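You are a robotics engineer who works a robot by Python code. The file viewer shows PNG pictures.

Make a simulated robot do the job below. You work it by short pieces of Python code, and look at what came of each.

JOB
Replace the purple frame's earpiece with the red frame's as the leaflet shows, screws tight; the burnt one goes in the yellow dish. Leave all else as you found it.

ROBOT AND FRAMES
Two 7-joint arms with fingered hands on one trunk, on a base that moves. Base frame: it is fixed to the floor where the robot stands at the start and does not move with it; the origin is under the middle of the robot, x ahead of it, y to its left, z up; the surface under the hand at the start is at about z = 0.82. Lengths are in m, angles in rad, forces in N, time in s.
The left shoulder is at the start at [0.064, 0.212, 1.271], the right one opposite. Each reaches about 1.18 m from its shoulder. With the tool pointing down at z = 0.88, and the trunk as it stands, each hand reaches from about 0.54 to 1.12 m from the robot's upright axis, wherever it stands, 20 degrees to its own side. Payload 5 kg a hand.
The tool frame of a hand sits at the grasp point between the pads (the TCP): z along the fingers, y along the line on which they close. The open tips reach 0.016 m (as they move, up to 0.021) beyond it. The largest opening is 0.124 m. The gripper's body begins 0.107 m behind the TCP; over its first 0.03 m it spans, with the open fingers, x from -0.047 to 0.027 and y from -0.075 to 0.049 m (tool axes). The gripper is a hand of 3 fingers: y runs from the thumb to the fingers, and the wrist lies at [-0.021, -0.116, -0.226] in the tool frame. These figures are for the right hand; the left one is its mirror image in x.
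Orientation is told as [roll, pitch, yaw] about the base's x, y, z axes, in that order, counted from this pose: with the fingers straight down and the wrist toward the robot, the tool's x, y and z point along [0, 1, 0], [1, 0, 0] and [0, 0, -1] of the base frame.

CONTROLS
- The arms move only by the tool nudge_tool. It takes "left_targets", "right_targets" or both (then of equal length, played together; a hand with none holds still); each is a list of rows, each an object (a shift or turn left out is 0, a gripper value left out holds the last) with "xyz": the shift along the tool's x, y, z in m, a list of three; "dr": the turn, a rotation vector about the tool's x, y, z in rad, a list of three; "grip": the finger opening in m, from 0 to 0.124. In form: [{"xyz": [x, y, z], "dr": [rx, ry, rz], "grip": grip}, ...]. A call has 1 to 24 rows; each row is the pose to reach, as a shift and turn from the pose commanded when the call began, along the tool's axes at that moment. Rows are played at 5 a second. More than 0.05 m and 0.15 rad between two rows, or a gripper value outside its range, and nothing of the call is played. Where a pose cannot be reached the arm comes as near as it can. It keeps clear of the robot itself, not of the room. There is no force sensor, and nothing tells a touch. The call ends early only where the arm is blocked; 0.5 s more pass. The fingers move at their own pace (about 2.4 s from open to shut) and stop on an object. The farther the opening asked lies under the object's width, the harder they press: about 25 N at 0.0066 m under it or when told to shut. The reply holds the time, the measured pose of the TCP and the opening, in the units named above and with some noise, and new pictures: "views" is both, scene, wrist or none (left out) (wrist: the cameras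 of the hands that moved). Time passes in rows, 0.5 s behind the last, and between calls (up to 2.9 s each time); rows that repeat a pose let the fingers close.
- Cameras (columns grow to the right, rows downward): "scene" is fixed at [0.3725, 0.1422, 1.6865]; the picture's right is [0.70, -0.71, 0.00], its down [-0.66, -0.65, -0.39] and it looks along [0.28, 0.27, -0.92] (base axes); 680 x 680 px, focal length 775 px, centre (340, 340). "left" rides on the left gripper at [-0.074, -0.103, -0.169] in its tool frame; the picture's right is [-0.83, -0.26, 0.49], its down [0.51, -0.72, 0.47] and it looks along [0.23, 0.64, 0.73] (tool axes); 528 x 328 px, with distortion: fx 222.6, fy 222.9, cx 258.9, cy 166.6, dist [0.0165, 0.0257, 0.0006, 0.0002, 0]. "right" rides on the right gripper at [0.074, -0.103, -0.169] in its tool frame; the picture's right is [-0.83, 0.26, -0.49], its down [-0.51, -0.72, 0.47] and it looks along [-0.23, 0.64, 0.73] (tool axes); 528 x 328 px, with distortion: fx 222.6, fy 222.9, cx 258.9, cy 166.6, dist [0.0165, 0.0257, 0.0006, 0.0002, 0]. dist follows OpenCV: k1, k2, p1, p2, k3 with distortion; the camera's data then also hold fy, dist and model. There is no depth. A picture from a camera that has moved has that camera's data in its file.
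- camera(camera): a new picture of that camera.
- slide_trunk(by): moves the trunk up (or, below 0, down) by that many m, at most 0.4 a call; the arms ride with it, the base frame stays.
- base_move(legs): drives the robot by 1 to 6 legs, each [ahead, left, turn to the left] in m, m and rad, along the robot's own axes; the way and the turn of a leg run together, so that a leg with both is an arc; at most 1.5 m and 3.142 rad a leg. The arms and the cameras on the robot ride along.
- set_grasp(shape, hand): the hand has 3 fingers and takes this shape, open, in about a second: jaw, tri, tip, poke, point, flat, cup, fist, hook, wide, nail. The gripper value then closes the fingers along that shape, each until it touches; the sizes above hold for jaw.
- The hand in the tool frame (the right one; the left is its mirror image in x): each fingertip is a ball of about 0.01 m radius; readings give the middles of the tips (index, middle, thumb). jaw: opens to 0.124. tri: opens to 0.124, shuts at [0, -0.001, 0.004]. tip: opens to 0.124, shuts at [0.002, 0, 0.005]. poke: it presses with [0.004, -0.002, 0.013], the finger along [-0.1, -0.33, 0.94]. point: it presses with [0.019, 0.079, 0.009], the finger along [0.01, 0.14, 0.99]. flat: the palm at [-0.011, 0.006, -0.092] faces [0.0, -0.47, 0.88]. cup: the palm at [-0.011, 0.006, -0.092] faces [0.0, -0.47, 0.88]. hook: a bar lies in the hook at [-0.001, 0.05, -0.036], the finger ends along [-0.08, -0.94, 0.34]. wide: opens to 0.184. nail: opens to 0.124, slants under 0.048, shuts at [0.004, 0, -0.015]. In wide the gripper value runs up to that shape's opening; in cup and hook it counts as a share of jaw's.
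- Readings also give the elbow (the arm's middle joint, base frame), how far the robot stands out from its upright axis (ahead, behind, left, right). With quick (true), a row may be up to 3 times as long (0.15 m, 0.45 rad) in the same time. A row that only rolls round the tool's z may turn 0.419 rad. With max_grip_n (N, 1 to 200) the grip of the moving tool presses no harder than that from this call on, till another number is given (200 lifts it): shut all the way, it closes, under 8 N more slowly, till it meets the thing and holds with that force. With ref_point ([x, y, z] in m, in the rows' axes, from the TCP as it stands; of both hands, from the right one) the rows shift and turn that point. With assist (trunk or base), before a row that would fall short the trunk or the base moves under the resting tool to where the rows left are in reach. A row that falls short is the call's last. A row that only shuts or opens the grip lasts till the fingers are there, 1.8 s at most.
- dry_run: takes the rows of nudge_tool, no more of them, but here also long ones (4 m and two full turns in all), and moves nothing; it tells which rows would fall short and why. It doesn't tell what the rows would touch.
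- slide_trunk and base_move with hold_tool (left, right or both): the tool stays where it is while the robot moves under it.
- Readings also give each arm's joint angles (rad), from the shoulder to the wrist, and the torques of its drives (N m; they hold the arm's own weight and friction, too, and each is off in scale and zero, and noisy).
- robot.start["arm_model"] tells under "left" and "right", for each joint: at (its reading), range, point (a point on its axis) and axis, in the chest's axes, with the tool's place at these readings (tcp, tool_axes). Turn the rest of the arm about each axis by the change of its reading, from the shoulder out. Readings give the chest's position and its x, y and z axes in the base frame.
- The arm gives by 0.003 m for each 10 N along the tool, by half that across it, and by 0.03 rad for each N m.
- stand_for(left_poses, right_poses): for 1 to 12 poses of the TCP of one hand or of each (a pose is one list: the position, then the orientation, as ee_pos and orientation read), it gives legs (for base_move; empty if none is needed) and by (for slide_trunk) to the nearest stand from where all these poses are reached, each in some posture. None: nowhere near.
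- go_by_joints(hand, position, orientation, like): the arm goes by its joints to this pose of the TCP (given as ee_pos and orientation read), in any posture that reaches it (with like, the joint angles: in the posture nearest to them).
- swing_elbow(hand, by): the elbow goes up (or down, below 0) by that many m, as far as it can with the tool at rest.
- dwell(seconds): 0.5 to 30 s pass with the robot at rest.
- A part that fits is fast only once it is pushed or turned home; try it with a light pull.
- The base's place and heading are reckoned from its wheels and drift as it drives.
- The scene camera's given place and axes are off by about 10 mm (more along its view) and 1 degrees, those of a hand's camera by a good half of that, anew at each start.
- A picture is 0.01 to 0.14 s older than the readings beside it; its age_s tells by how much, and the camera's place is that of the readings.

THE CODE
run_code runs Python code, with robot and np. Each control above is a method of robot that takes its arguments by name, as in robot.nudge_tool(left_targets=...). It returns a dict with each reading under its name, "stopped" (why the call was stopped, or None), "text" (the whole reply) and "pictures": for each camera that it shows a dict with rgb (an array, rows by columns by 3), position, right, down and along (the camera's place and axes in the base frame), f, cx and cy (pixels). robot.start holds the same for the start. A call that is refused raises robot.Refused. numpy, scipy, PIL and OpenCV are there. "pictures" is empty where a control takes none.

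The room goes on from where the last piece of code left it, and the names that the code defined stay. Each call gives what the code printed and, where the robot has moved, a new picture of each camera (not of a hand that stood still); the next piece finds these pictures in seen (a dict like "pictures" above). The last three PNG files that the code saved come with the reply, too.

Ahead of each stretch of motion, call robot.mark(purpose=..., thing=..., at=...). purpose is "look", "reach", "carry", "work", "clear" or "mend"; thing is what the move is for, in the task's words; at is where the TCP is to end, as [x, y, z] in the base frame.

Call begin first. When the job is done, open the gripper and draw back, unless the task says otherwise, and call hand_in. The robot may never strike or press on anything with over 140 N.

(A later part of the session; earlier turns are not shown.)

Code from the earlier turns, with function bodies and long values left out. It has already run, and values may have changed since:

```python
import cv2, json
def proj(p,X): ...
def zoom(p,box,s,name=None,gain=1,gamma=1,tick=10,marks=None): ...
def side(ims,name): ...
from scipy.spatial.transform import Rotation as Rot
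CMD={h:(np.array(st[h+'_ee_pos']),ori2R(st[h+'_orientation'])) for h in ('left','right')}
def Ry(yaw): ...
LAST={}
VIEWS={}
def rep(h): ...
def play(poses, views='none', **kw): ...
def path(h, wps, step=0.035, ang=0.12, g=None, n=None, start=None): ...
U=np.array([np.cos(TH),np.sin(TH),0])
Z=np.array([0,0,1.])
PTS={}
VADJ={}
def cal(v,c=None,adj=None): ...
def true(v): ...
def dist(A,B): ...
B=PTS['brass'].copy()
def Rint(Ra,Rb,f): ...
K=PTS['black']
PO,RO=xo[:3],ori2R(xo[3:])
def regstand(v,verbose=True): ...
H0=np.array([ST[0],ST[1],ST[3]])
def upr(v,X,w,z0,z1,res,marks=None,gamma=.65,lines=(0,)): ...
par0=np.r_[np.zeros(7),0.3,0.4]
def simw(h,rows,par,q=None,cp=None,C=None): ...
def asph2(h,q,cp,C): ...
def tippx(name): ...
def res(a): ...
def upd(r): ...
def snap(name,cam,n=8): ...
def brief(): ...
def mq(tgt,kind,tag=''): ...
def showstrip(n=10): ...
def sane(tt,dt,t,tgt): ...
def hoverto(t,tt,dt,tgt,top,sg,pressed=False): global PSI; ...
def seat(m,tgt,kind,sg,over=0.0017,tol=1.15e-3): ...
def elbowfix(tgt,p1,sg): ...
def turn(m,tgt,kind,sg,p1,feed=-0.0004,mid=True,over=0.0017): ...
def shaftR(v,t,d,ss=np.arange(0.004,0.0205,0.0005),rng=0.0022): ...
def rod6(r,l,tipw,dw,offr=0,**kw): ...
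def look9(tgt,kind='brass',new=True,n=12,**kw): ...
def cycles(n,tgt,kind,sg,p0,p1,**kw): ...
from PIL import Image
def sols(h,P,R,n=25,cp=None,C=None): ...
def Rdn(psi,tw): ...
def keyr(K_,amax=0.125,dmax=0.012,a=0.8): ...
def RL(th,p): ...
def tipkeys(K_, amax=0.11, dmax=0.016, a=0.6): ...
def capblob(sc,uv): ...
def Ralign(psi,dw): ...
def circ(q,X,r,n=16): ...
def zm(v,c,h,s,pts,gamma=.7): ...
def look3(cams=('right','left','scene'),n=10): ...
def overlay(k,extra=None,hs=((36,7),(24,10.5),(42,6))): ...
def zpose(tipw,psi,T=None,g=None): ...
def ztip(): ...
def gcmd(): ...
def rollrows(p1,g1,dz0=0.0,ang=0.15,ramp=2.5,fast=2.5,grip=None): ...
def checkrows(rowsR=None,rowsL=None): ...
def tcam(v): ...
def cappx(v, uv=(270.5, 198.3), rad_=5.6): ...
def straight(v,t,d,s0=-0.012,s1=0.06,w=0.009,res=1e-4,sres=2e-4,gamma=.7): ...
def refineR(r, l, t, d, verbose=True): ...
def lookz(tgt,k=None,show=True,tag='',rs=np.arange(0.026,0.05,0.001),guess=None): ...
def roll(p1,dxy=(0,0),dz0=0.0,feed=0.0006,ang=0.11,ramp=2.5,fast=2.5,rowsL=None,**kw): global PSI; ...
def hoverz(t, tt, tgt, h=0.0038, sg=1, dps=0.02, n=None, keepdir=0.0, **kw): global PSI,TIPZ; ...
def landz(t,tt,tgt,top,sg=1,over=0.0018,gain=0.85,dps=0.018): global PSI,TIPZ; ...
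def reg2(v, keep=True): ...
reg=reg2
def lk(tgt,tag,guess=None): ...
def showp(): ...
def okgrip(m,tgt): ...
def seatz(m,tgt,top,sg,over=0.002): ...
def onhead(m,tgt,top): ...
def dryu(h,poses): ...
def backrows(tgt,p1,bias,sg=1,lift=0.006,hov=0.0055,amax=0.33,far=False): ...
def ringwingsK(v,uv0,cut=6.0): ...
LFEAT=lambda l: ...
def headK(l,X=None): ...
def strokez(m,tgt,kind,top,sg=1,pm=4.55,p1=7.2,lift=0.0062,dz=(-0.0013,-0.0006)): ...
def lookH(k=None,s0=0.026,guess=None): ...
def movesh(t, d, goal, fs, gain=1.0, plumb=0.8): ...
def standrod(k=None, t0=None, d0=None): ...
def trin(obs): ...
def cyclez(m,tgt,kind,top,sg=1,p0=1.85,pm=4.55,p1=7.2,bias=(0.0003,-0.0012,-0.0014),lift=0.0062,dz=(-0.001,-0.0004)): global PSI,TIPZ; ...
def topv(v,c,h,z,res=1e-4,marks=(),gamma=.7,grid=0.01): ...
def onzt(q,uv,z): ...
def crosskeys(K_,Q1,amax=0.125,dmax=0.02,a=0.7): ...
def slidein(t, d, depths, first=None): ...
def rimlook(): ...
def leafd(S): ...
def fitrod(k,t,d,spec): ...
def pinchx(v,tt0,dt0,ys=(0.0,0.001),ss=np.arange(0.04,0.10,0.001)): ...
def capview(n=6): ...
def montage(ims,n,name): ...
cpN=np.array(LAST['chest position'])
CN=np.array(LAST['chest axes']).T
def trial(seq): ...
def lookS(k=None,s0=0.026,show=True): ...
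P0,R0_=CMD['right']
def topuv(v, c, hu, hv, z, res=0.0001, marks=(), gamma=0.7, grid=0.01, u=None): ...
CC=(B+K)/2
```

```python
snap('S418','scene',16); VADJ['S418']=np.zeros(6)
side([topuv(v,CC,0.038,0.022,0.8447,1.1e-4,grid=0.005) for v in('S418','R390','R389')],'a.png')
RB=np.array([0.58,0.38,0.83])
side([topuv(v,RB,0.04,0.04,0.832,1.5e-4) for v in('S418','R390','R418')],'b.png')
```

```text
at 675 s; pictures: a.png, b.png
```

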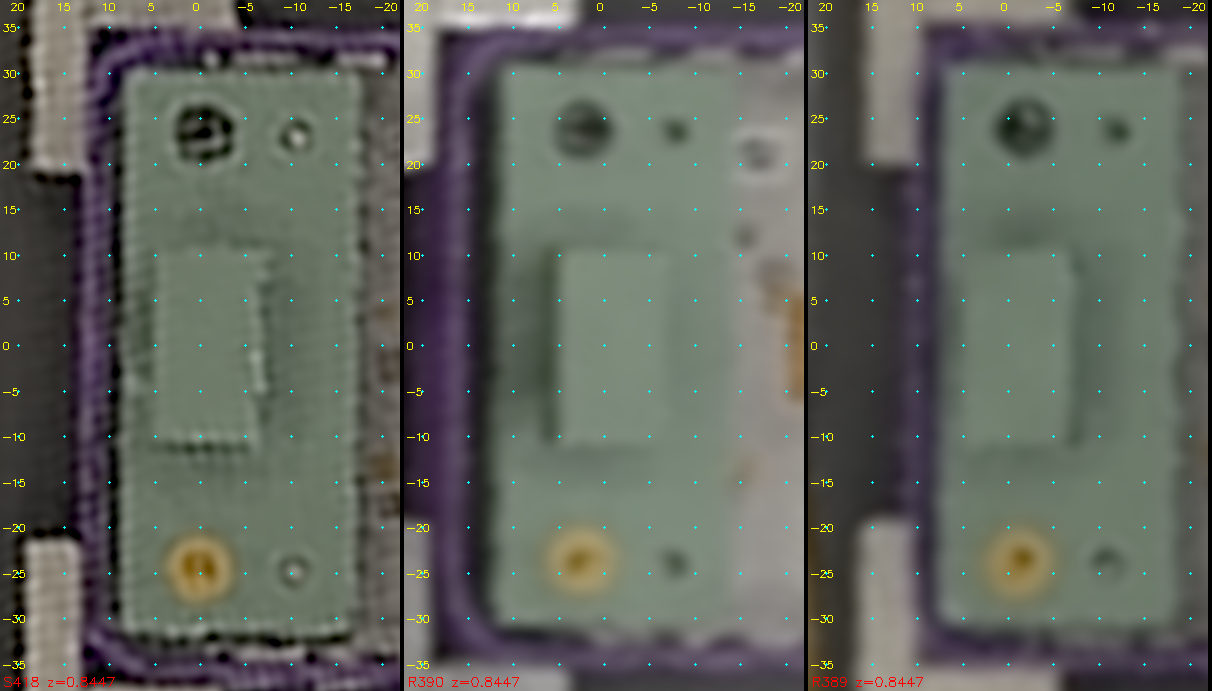

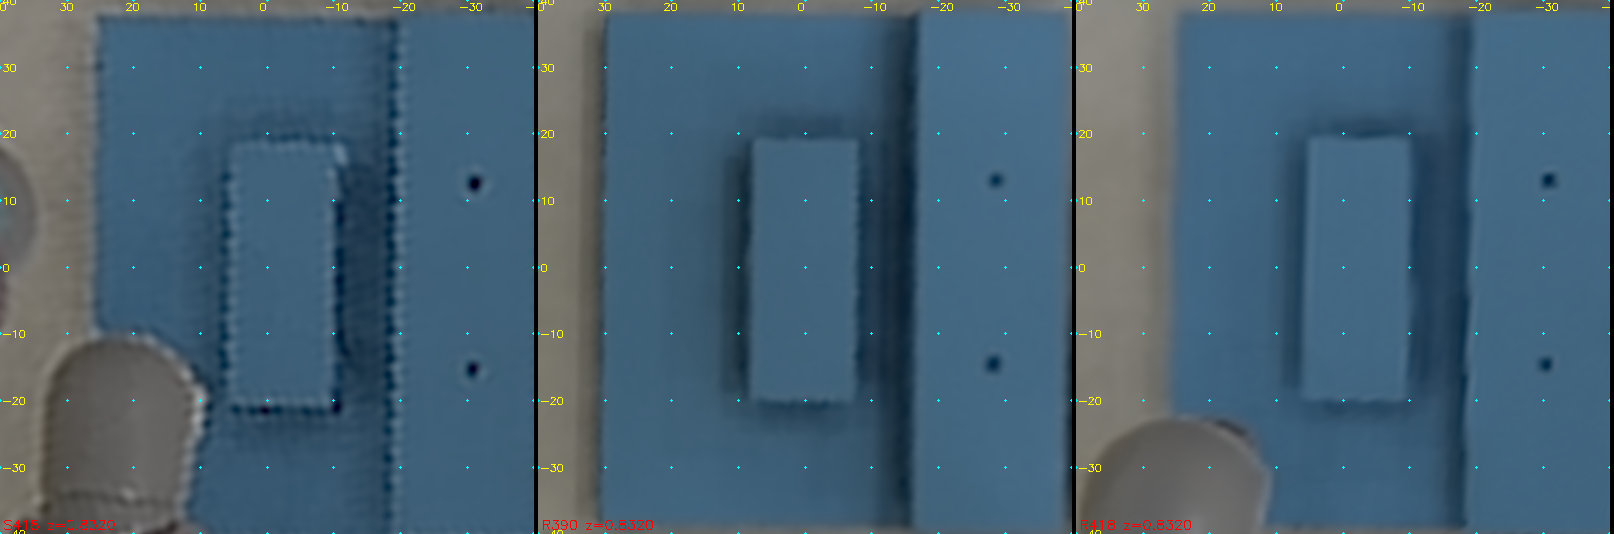

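```python
AB=-0.187; Ub=np.array([np.cos(AB),np.sin(AB),0]); Vb=np.cross(Z,Ub); psiC=AB+np.pi/2+2*np.pi; RC=Ry(psiC)
CBk=CC-0.00105*Vb; CBk[2]=0.8417; RBk=np.array([0.57415,0.3508,0.828])+0.0284*Vb; NP=np.array([0.004,-0.0008,-0.0072])   # nail pinch point on the surface, in the tool
TC=CBk-RC@NP; print(CBk,RBk,TC)
P0,R0_=CMD['right']; PLc=np.array([0.465,0.44,0.885])
rowsR=path('right',[(P0+[0,0,0.05],Rint(R0_,RC,0.1)),(P0+[-0.05,-0.028,0.052],Rint(R0_,RC,0.5)),(TC+[0.012,0.007,0.06],RC),(TC+[0,0,0.022],RC)],step=0.025); N=len(rowsR)
rl=path('left',[(PLc,RO)],n=7); rowsL=rl+[rl[-1]]*(N-7); print(N); checkrows(rowsR,rowsL)
psiR=7.53; RR_=Ry(psiR); TR=RBk+0.0017*Vb+[0,0,0.002]-RR_@NP
more=[(TC,RC),(TC+[0,0,0.025],RC),((TC+TR)/2+[0,0,0.025],Ry(7.6)),(TR+[0,0,0.02],RR_),(TR,RR_)]
o=simw('right',rowsR+more,par0); print(np.round(o[-7:],2)); ol=simw('left',rowsL,par0); print(dist(asph2('right',o[-1,:7],cpN,CN),asph2('left',ol[-1,:7],cpN,CN)))
print(dryu('right',rowsR[1::2]+more))
```

```text
[0.5571 0.2876 0.8417] [0.5794 0.3787 0.828 ] [0.5612 0.2876 0.8345]
13
hands 0.118 room R [0.108 0.293 0.034] L [0.024 0.586 0.033] err 0.020 0.000 end R [ 1.97  0.2  -1.92  1.66 -1.75  0.58 -2.97  1.24] L [-0.26  0.62  0.27  2.06  0.39  0.43  0.51  0.95]
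[[ 1.98  0.2  -1.9   1.66 -1.73  0.6  -2.98  1.24  0.  ]
 [ 1.97  0.2  -1.92  1.66 -1.75  0.58 -2.97  1.24  0.  ]
 [ 1.95  0.19 -1.94  1.64 -1.77  0.55 -2.96  1.23  0.  ]
 [ 1.99  0.19 -1.94  1.66 -1.74  0.56 -2.96  1.25  0.  ]
 [ 1.98  0.09 -1.94  1.56 -1.78  0.56 -2.84  1.24  0.  ]
 [ 1.96 -0.01 -1.95  1.45 -1.82  0.57 -2.75  1.23  0.  ]
 [ 1.94 -0.02 -1.97  1.43 -1.84  0.55 -2.74  1.22  0.  ]]
0.09798229623852564
right hand would fall short: row 5 (row 5: joint 7 at its end (1 is at the shoulder); short by 0.006 m and 0.017 rad; another posture of the arm reaches the last pose; with assist the robot looks for a place from which the rows are in reach)
at 675 s; pictures: scene
```

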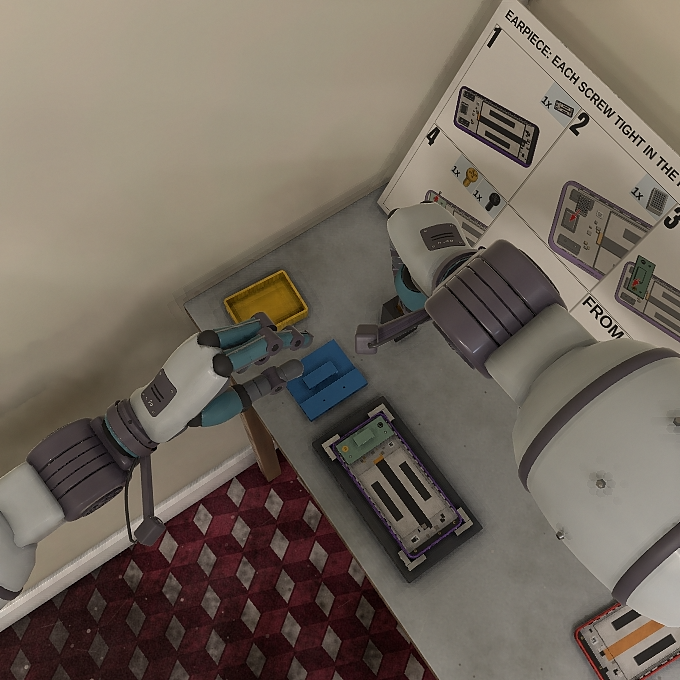

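```python
rowsR=path('right',[(P0+[0,0,0.05],Rint(R0_,RC,0.02)),(P0+[-0.05,-0.028,0.052],Rint(R0_,RC,0.2)),(TC+[0.012,0.007,0.06],Rint(R0_,RC,0.75)),(TC+[0,0,0.022],RC)],step=0.025); N=len(rowsR)
rowsL=rl+[rl[-1]]*(N-7); checkrows(rowsR,rowsL); print(np.round(simw('right',rowsR,par0)[:,6],2)); print(dryu('right',rowsR+more))
print(dryu('right',rowsR+[(TC,Ry(psiC+0.03))])); print(dryu('right',rowsR+[(TC,Ry(psiC+0.06))]))
```

```text
hands 0.118 room R [0.109 0.293 0.034] L [0.024 0.586 0.033] err 0.000 0.000 end R [ 1.97  0.2  -1.92  1.66 -1.75  0.58 -2.97  1.24] L [-0.26  0.62  0.27  2.06  0.39  0.43  0.51  0.95]
[-2.51 -2.52 -2.54 -2.54 -2.53 -2.54 -2.57 -2.62 -2.68 -2.74 -2.82 -2.89 -2.97]
every row is in reach
every row is in reach
right hand would fall short: row 14 (row 14: joint 7 at its end (1 is at the shoulder); short by 0.011 m and 0.035 rad; another posture of the arm reaches the last pose; with assist the robot looks for a place from which the rows are in reach)
at 675 s; pictures: scene
```

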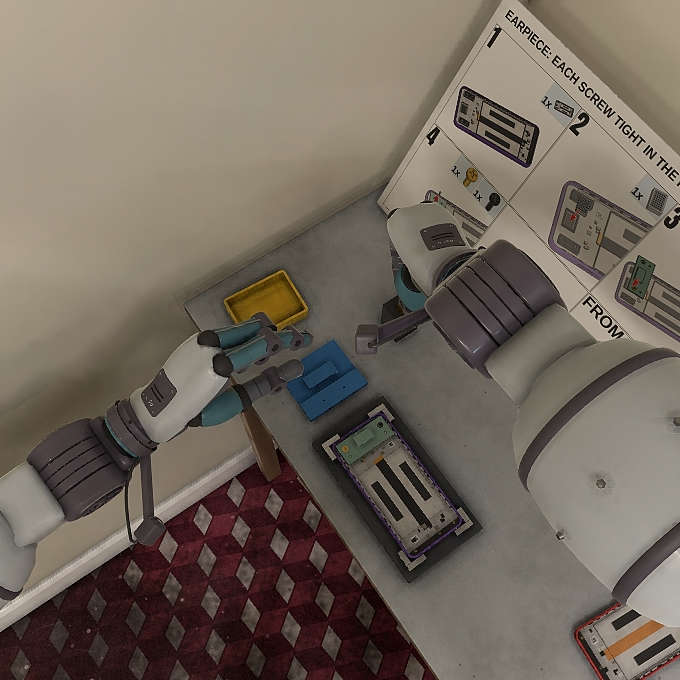

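```python
robot.mark(purpose='clear',thing='screwdriver',at=[float(x) for x in P0+[0,0,0.05]])
upd(robot.set_grasp(shape='nail',hand='right')); k=look3(('right','left'),6); VADJ['L%d'%k]=VADJ['L418'].copy()
side([upr('L%d'%k,H0,0.03,-0.01,0.095,2e-4,lines=(0,)),zoom(VIEWS['R%d'%k],(220,170,300,250),6,gamma=.7)],'b.png')
print(np.round([x[0] for x in rowsR],3))
```

```text
[[0.692 0.356 0.939]
 [0.692 0.356 0.959]
 [0.692 0.356 0.97 ]
 [0.681 0.349 0.971]
 [0.655 0.335 0.972]
 [0.635 0.324 0.971]
 [0.617 0.316 0.961]
 [0.601 0.308 0.943]
 [0.587 0.302 0.922]
 [0.577 0.297 0.902]
 [0.569 0.293 0.886]
 [0.564 0.29  0.87 ]
 [0.561 0.288 0.856]]
at 676 s; pictures: scene, right, b.png
```

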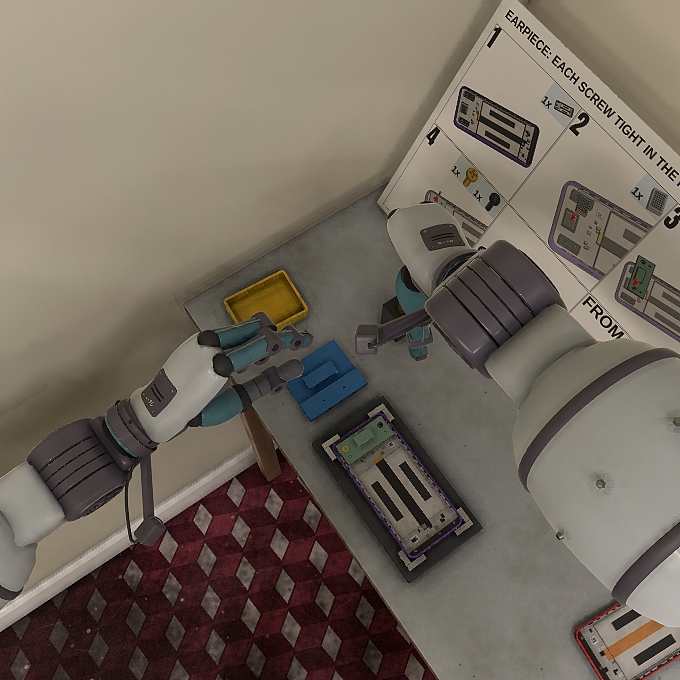

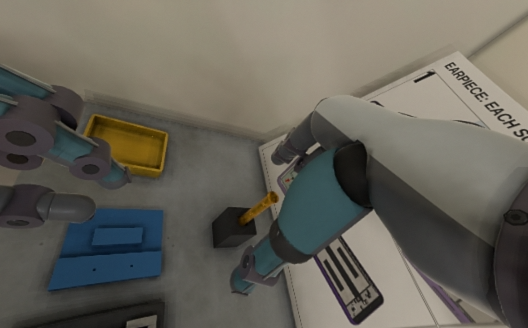

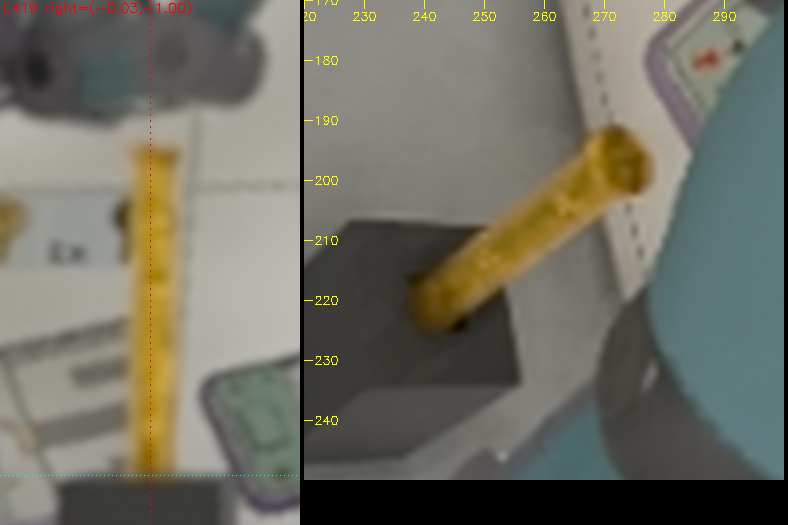

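```python
robot.mark(purpose='reach',thing='green cover',at=[float(x) for x in TC])
rowsR=[(p,R_,(0.019 if i>=3 else None)) for i,(p,R_,g) in enumerate(rowsR)]
r=play({'right':rowsR,'left':rowsL},max_grip_n=30); PSI=psiC; rep('right'); print(LAST['right_fingertips'])
def lookN(cams=('right','left','scene'),n=10):
    k=look3(cams,n); reg('R%d'%k); P,R=true('R%d'%k)
    if 'scene' in cams: VADJ['S%d'%k]=np.zeros(6)
    print(k,'true-cmd',np.round((P-CMD['right'][0])*1e3,1),'rot',np.round(Rot.from_matrix(R@CMD['right'][1].T).as_rotvec()*1e3,0)); return k,P,R
def uvz(e): return np.round(np.array([e@Ub,e@Vb,e[2]])*1e3,2)
k,P,R=lookN(); print('pinch - block',uvz(P+R@NP-CBk))
side([zoom(VIEWS['R%d'%k],(200,160,320,260),6,gamma=.7,marks=proj(cal('R%d'%k),np.array([B,K,CBk,P+R@NP]))),zoom(VIEWS['L%d'%k],(340,190,460,290),6,gamma=.7)],'a.png')
```

```text
right t 679.0 pos [0.5641 0.2879 0.8564] ori [-0.003, -0.006, 1.384] err mm [ 2.9  0.3 -0.1] rot mrad [ 5. -4.  0.] gap 0.0184 elbow [0.4897, -0.2428, 1.2238] 
   q [1.951, 0.206, -1.89, 1.656, -1.761, 0.602, -2.981] tau [43.49, -0.39, 18.67, 0.15, 0.39, -0.87, 0.33] stopped None
[[0.0064, 0.015, -0.0157], [-0.0133, -0.0046, -0.0578], [0.0032, -0.0194, -0.0182]]
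R420 ['brass', 'pinb', 'hole1', 'sp4', 'sp6'] n 5 rms 0.14 [-1.6 -0.2 -2.3 -0.2  0.2  1.3]
420 true-cmd [ 1.2 -0.4 -2.2] rot [ 4. -3.  1.]
pinch - block [ 1.23 -0.18 19.78]
at 679 s; pictures: scene, right, left, a.png
```

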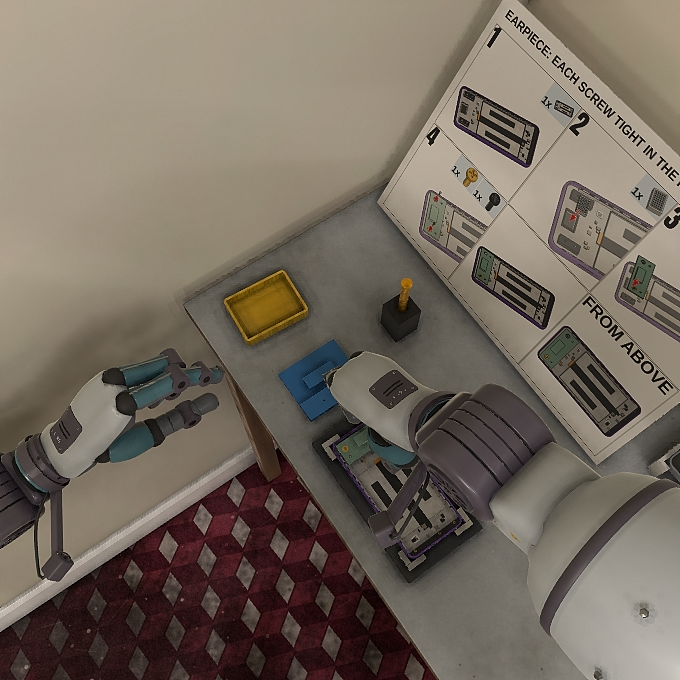

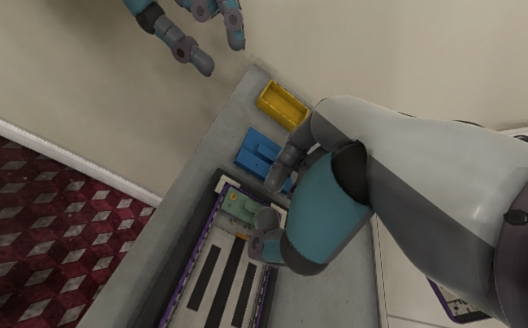

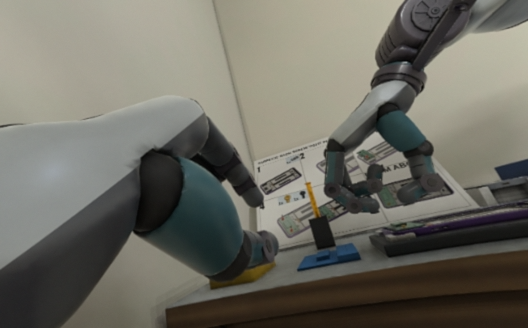

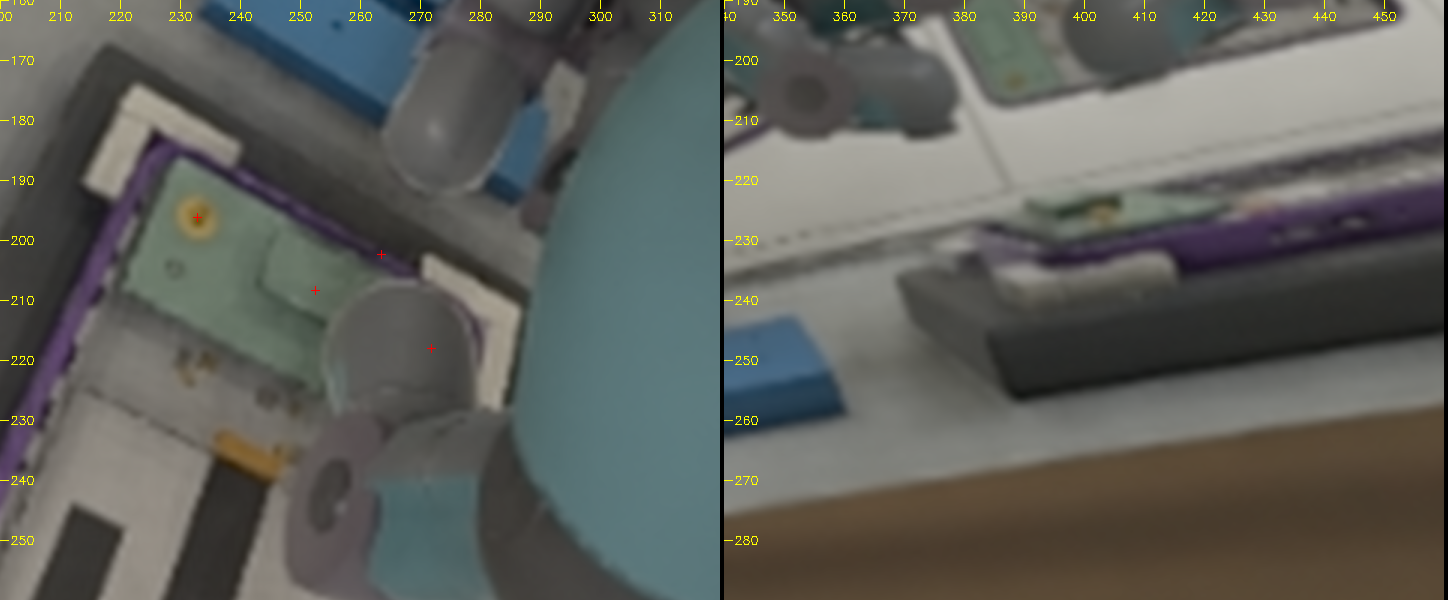

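```python
NP=np.array([0.0045,-0.0014,-0.0072]); P0=CMD['right'][0]; e=CBk+[0,0,0.0052]-(P+R@NP)
r=play({'right':[(P0+e*np.array([min(1,f*1.5),min(1,f*1.5),f]),RC,None) for f in(0.4,0.8,1.0)]}); rep('right')
k,P,R=lookN(); print('pinch - block',uvz(P+R@NP-CBk),LAST['right_fingertips'])
side([zoom(VIEWS['R%d'%k],(220,165,300,235),9,gamma=.7,marks=proj(cal('R%d'%k),np.array([B,K,CBk,P+R@NP]))),zoom(VIEWS['L%d'%k],(355,190,435,260),9,gamma=.7)],'a.png')
```

```text
right t 679.9 pos [0.5619 0.2874 0.8417] ori [-0.002, -0.004, 1.383] err mm [ 1.3 -1.2 -0.2] rot mrad [ 4. -3. -1.] gap 0.0196 elbow [0.486, -0.2415, 1.2163] 
   q [1.932, 0.201, -1.899, 1.646, -1.78, 0.592, -2.976] tau [42.95, -0.3, 20.19, 0.45, 0.31, -1.26, 0.22] stopped None
R421 ['brass', 'pinb', 'hole1', 'sp4', 'sp6'] n 5 rms 0.08 [-0.7  0.3 -0.6 -0.3  0.1  1.3]
421 true-cmd [ 0.7 -0.9 -1.1] rot [ 2. -1. -1.]
pinch - block [-0.39 -0.61  6.28] [[0.0051, 0.0198, -0.0149], [-0.0129, -0.0039, -0.0561], [0.004, -0.0218, -0.0155]]
at 680 s; pictures: scene, right, a.png
```

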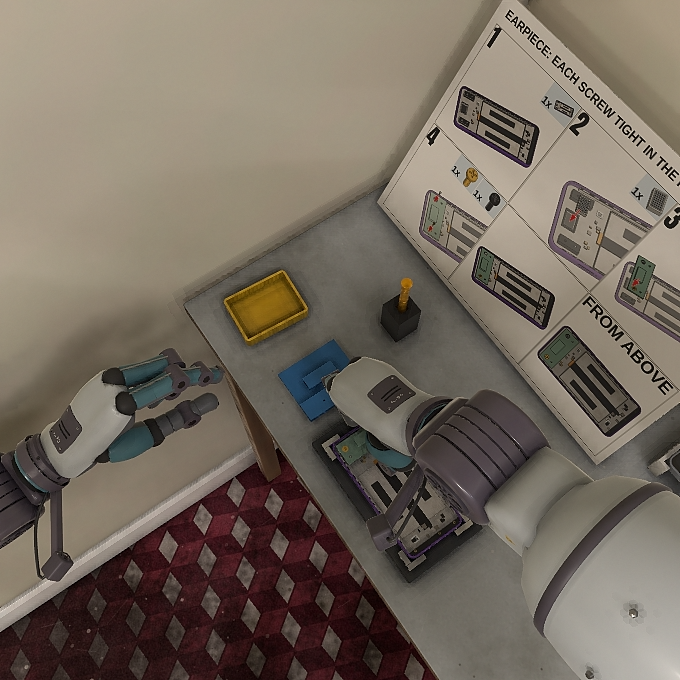

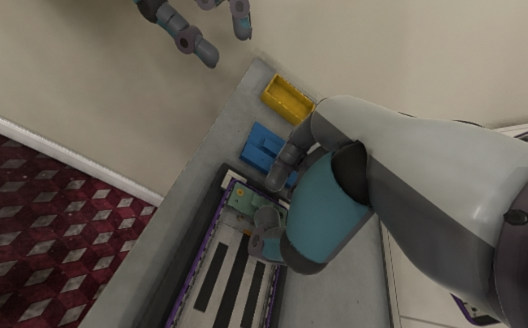

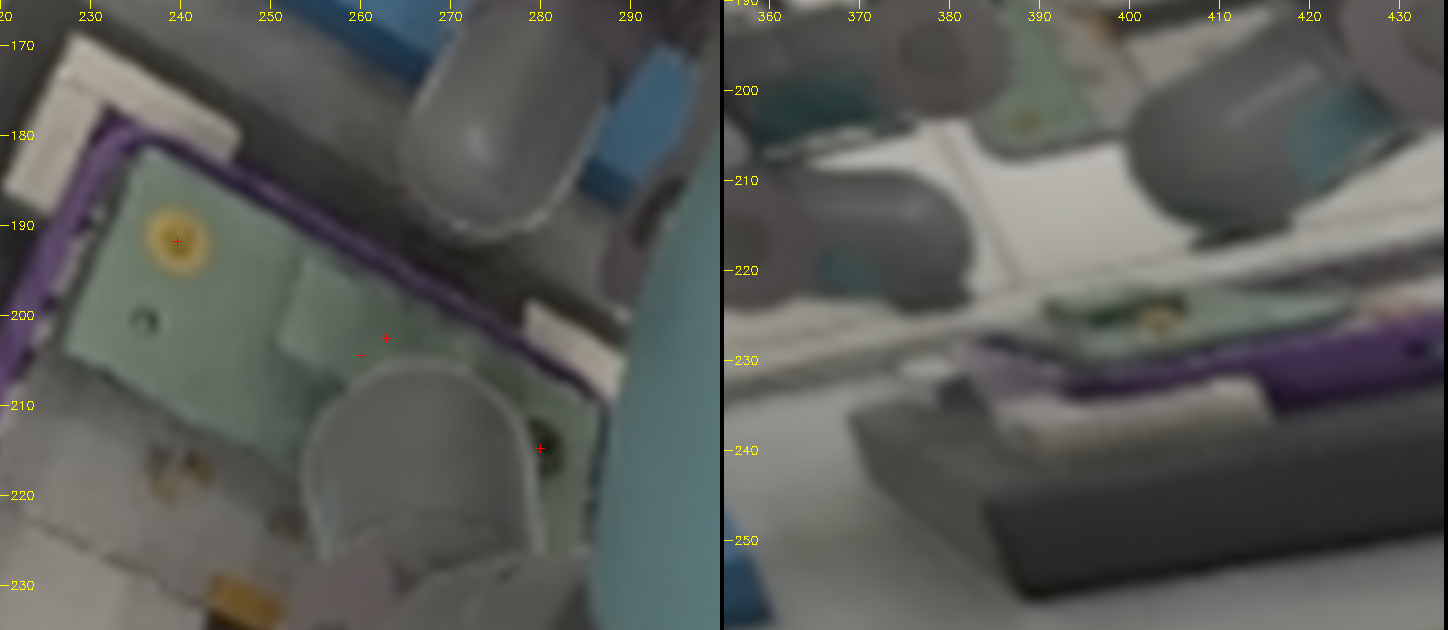

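```python
NP=np.array([0.0045,-0.0024,-0.0072]); P0=CMD['right'][0]; e=CBk+[0,0,0.0028]-(P+R@NP); print(uvz(e))
r=play({'right':[(P0+e*np.array([1,1,f]),RC,0.0145) for f in(0.0,0.3,0.7,1.0)]},max_grip_n=5); rep('right')
k,P,R=lookN(); print('pinch - block',uvz(P+R@NP-CBk),LAST['right_fingertips'])
def nview(k,lb=(360,200,430,250),rb=(225,170,300,230)):
    side([zoom(VIEWS['R%d'%k],rb,9,gamma=.7,marks=proj(cal('R%d'%k),np.array([B,K]))),zoom(VIEWS['L%d'%k],lb,11,gamma=.7)],'a.png')
nview(k)
```

```text
[ 0.39  1.61 -3.48]
right t 681.1 pos [0.5632 0.2888 0.8383] ori [-0.002, -0.004, 1.383] err mm [ 1.9 -1.3 -0.1] rot mrad [ 4. -3. -1.] gap 0.0144 elbow [0.49, -0.2401, 1.2145] 
   q [1.927, 0.197, -1.901, 1.637, -1.782, 0.59, -2.981] tau [43.48, -0.73, 19.15, 0.74, 0.28, -1.18, 0.35] stopped None
R422 ['brass', 'pinb', 'hole1', 'sp4', 'sp6'] n 5 rms 0.15 [-1.  -0.5 -1.3 -0.1  0.1  1.5]
422 true-cmd [ 0.9 -1.7 -1.8] rot [ 2. -2.  0.]
pinch - block [ 0.36 -0.75  2.12] [[0.0049, 0.0178, -0.0143], [-0.013, -0.0046, -0.0567], [0.0031, -0.0182, -0.0165]]
at 681 s; pictures: scene, right, a.png
```

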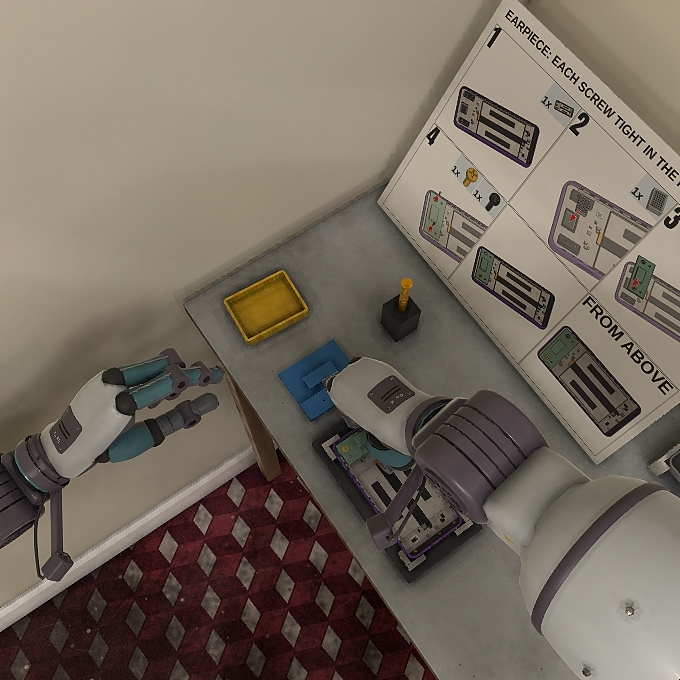

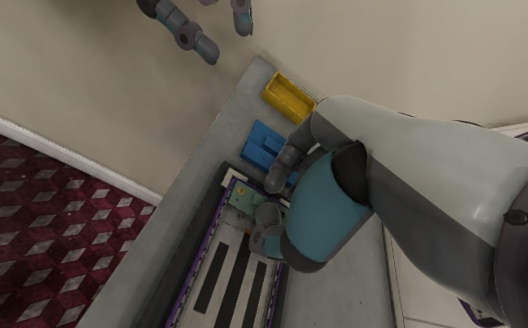

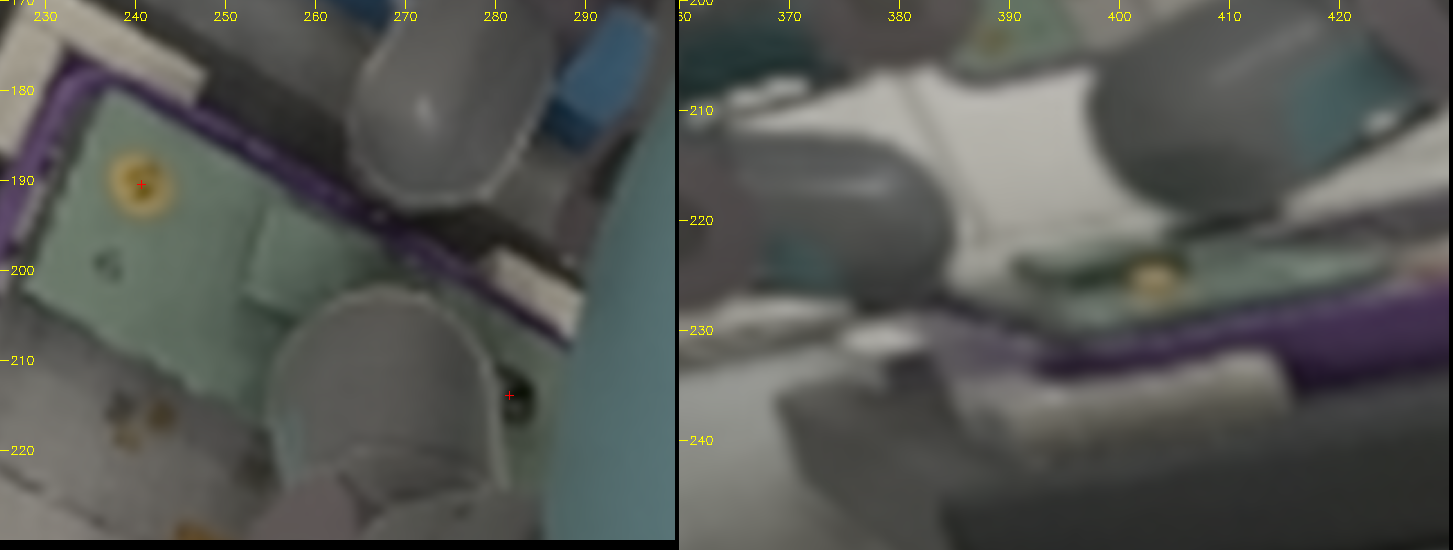

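```python
l='L422'; VADJ[l]=VADJ['L418'].copy(); regstand(l); q=cal(l); print(q['position'])
def sideuv(v,c,w,z0,z1,res=5e-5,marks=(),gamma=.7,n=None,grid=0.002):
    # view rectified onto the upright plane through c that runs along n (default: -V, so that right is right)
    n=-Vb if n is None else n; q=cal(v); xs=np.arange(-w,w,res); zs=np.arange(z1,z0,-res); uv=proj(q,c+xs[None,:,None]*n+zs[:,None,None]*Z).astype(np.float32)
    im=cv2.remap(VIEWS[v]['fl'].astype(np.float32),uv[...,0],uv[...,1],cv2.INTER_LANCZOS4); im=np.ascontiguousarray((np.clip(im/255,0,1)**gamma*255).astype(np.uint8)); nv=np.cross(n,Z)
    for x in np.arange(-int(w/grid),int(w/grid)+1)*grid:
        cv2.putText(im,'%g'%round(-x*1e3,1),(int((x+w)/res)-6,10),0,.35,(255,255,0),1)
        for z in np.arange(np.ceil(z0/grid),z1/grid)*grid: cv2.circle(im,(int(round((x+w)/res)),int(round((z1-z)/res))),1,(0,255,255),-1)
    for z in np.arange(np.ceil(z0/grid),z1/grid)*grid: cv2.putText(im,'%g'%round(z*1e3,1),(2,int((z1-z)/res)+4),0,.35,(255,255,0),1)
    for M in marks:
        dr=M-q['position']; Y=q['position']+dr*((c-q['position'])@nv)/(dr@nv); cv2.drawMarker(im,(int(round(((Y-c)@n+w)/res)),int(round((z1-(Y-c)[2])/res))),(255,0,0),cv2.MARKER_CROSS,9,1)
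    return im
F=[P+R@np.array(LAST['right_fingertips'][i]) for i in(0,2)]; blk=[CBk+a*0.011*Ub+b*0.006*Vb+[0,0,0.003] for a in(-1,1) for b in(-1,1)]
Image.fromarray(sideuv(l,CBk,0.032,-0.01,0.024,marks=F+blk+[B,K])).save('a.png'); print([uvz(f-CBk) for f in F])
```

```text
L422 43 rms 0.35 [ 0.   0.6  0.6  0.2 -0.1  0.2]
[0.2643 0.4119 0.8737]
[array([-0.06, 19.43,  9.27]), array([  1.76, -16.57,  11.39])]
at 681 s; pictures: a.png
```

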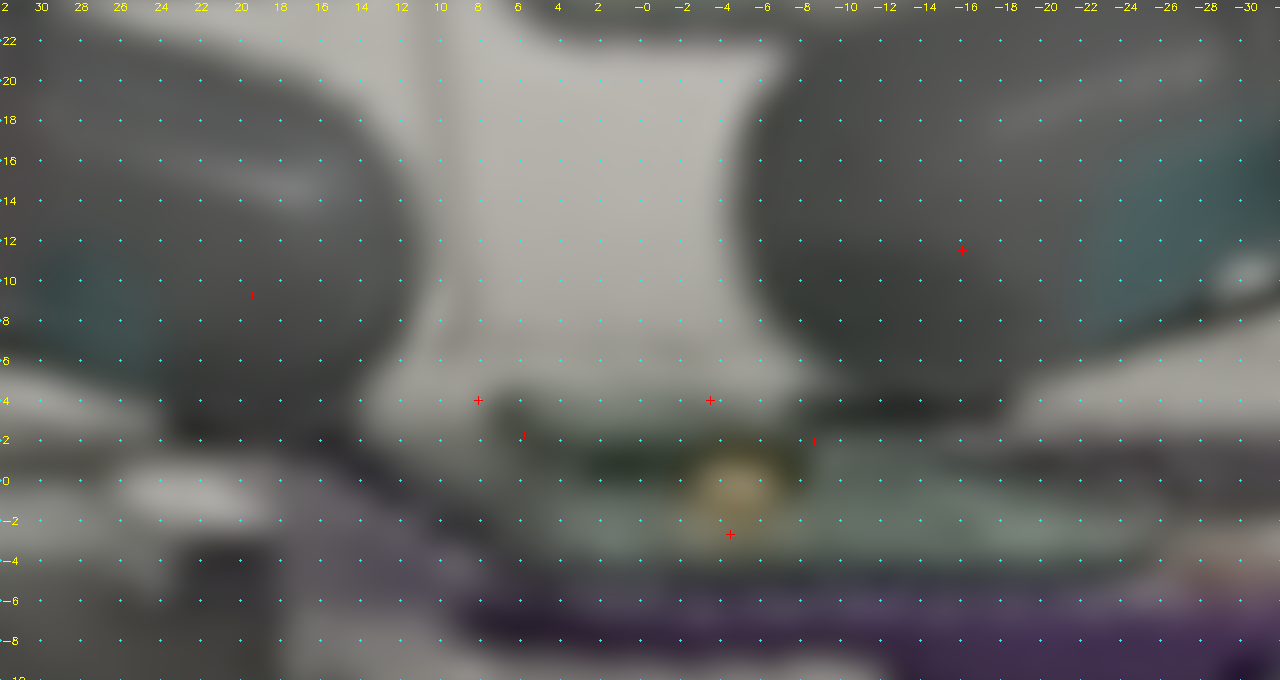

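```python
P0=CMD['right'][0]; e=-0.0019*Vb
r=play({'right':[(P0+e+[0,0,-z],RC,None) for z in(0.0,0.001,0.0022)]}); rep('right')
def sview(k,c,w=0.032,z0=-0.008,z1=0.02,name='a.png',res=5e-5,extra=(),grid=0.002):
    l='L%d'%k; VADJ[l]=VADJ['L422'].copy(); regstand(l,False); P,R=true('R%d'%k); F=[P+R@np.array(LAST['right_fingertips'][i]) for i in(0,2)]
    Image.fromarray(sideuv(l,c,w,z0,z1,res=res,marks=F+list(extra),grid=grid)).save(name)
k,P,R=lookN(); print('pinch - block',uvz(P+R@NP-CBk),LAST['right_fingertips']); sview(k,CBk,extra=blk)
```

```text
right t 681.7 pos [0.5621 0.2853 0.8368] ori [-0.002, -0.004, 1.383] err mm [ 1.2 -2.9  0.6] rot mrad [ 4. -3. -1.] gap 0.014 elbow [0.4865, -0.2387, 1.2136] 
   q [1.927, 0.201, -1.902, 1.641, -1.784, 0.588, -2.981] tau [43.11, -0.36, 18.56, 0.08, 0.25, -1.03, 0.28] stopped None
R423 ['black', 'pinb', 'hole1', 'sp4', 'sp6'] n 5 rms 0.07 [-0.8  0.4 -1.5 -0.4 -0.   0.3]
423 true-cmd [ 1.1 -1.8 -1.1] rot [ 2. -3. -1.]
pinch - block [ 0.6  -2.72  0.68] [[0.0049, 0.0178, -0.0143], [-0.0121, -0.0041, -0.0559], [0.0031, -0.0182, -0.0165]]
at 682 s; pictures: scene, a.png
```

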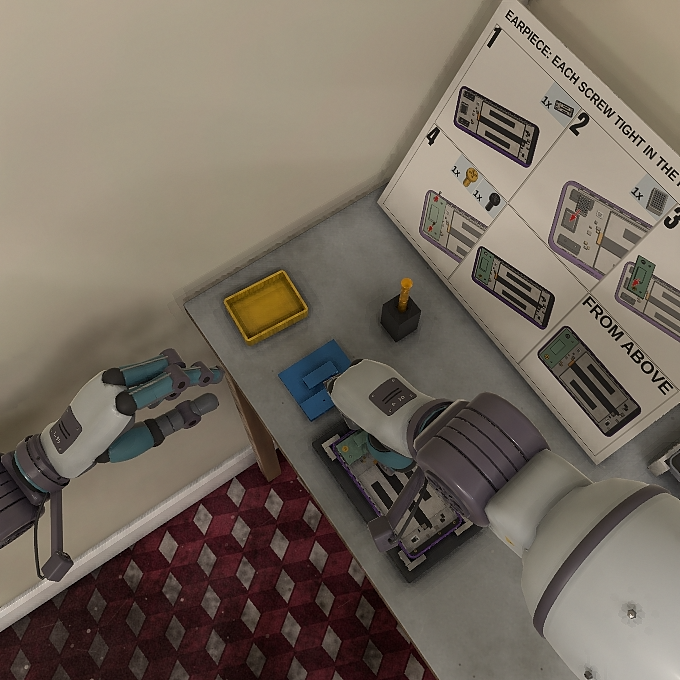

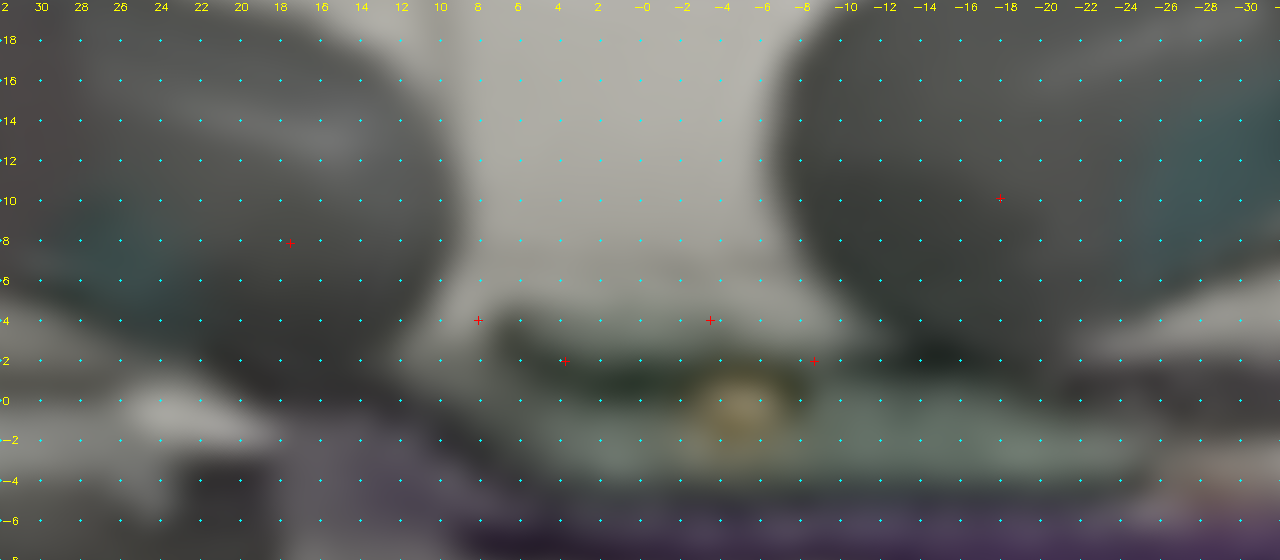

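```python
P0=CMD['right'][0]+[0,0,-0.0006]+0.0004*Vb
r=play({'right':[(P0,RC,None),(P0,RC,0.0),(P0,RC,0.0)]},max_grip_n=6); rep('right')
k,P,R=lookN(); print('pinch - block',uvz(P+R@NP-CBk),LAST['right_fingertips']); nview(k); sview(k,CBk,extra=blk,name='b.png')
```

```text
right t 683.2 pos [0.562  0.2858 0.8363] ori [-0.002, -0.006, 1.383] err mm [ 1.  -2.8  0.7] rot mrad [ 6. -3. -1.] gap 0.009 elbow [0.4854, -0.2395, 1.2142] 
   q [1.925, 0.201, -1.902, 1.639, -1.785, 0.586, -2.979] tau [42.21, 0.44, 17.29, 0.61, 0.4, -0.5, 0.42] stopped None
R424 ['brass', 'black', 'pinb', 'hole1', 'sp4', 'sp6'] n 6 rms 0.12 [-0.3  2.5 -3.7  0.4  0.9  2.1]
424 true-cmd [ 1.9  0.3 -3.2] rot [ 4. -2. -0.]
pinch - block [ 0.98 -0.11 -2.08] [[0.0046, 0.0146, -0.0143], [-0.0135, -0.0037, -0.065], [0.0028, -0.0163, -0.0161]]
at 683 s; pictures: scene, right, a.png, b.png
```

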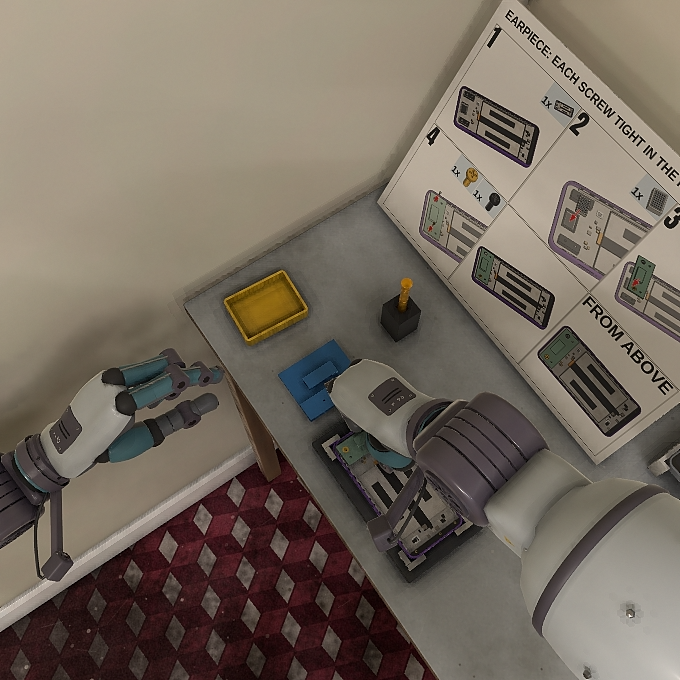

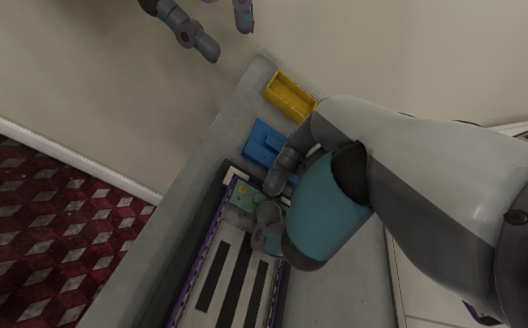

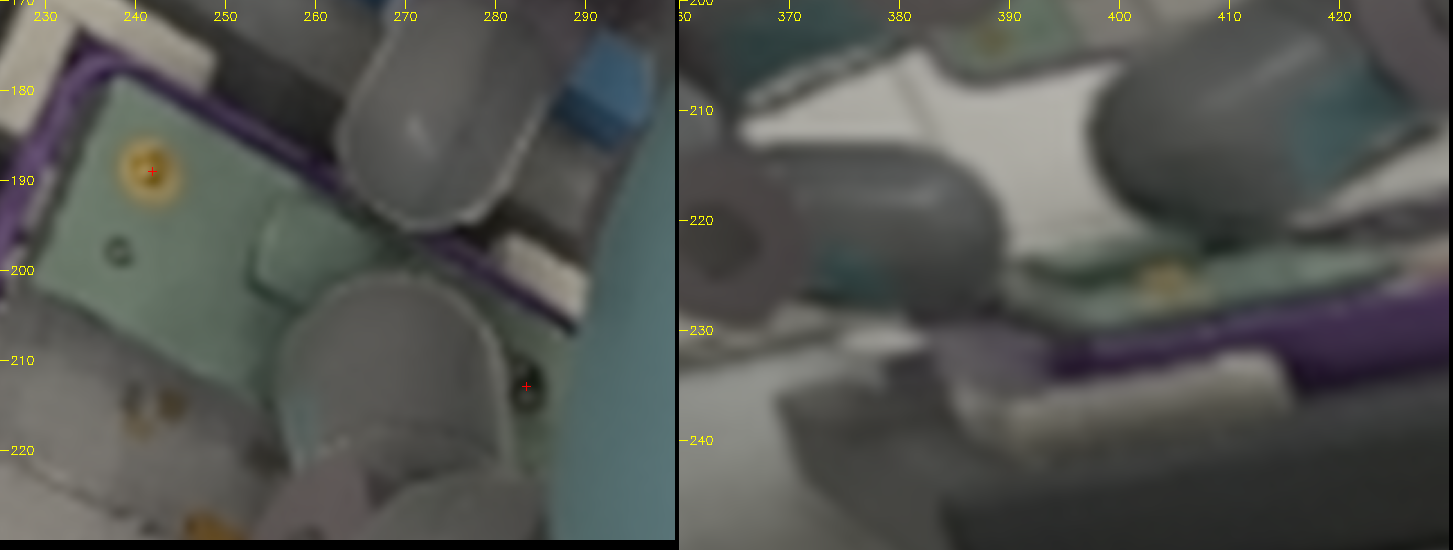

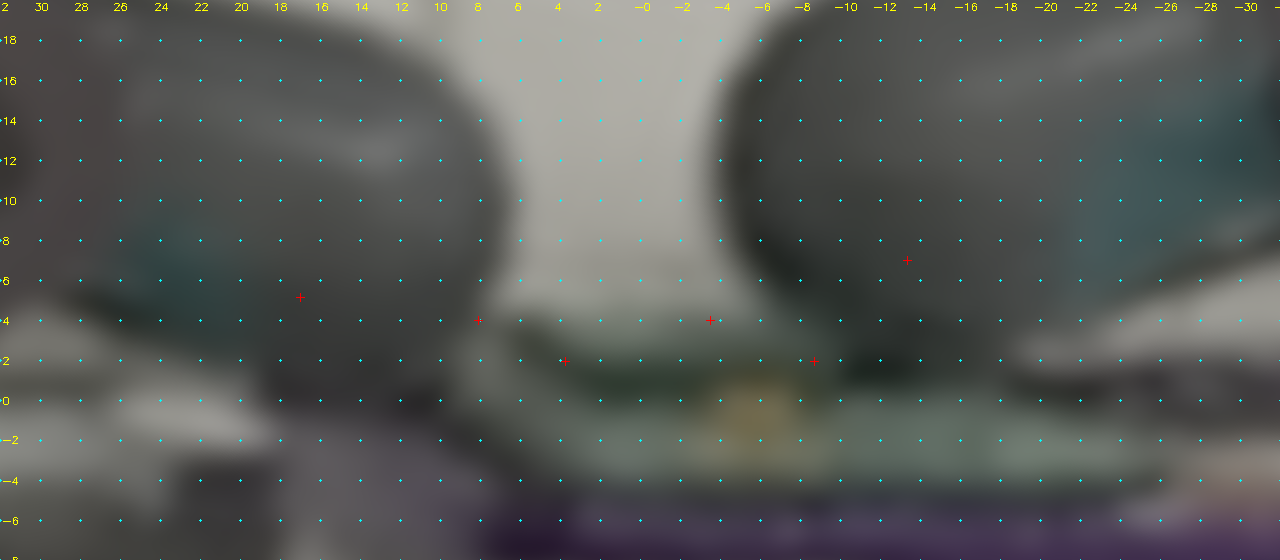

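```python
robot.mark(purpose='carry',thing='green cover',at=[float(x) for x in TR])
P0=CMD['right'][0]
r=play({'right':[(P0+[0,0,z]+0.0005*Vb,RC,None) for z in(0.0008,0.0018,0.003,0.0042)]}); rep('right')
k=look3(); VADJ['R%d'%k]=VADJ['R423'].copy(); print(LAST['right_fingertips']); nview(k); sview(k,CBk,extra=blk,name='b.png')
```

```text
right t 684.3 pos [0.5619 0.2878 0.8395] ori [-0.002, -0.004, 1.383] err mm [ 0.8 -1.3 -0.3] rot mrad [ 4. -3. -1.] gap 0.0057 elbow [0.4884, -0.2415, 1.2131] 
   q [1.927, 0.199, -1.899, 1.641, -1.784, 0.59, -2.979] tau [42.78, -0.73, 19.55, 0.14, 0.24, -1.51, 0.46] stopped None
[[0.006, 0.0112, -0.0157], [-0.013, -0.0027, -0.0691], [0.0024, -0.0152, -0.0155]]
at 685 s; pictures: scene, right, a.png, b.png
```

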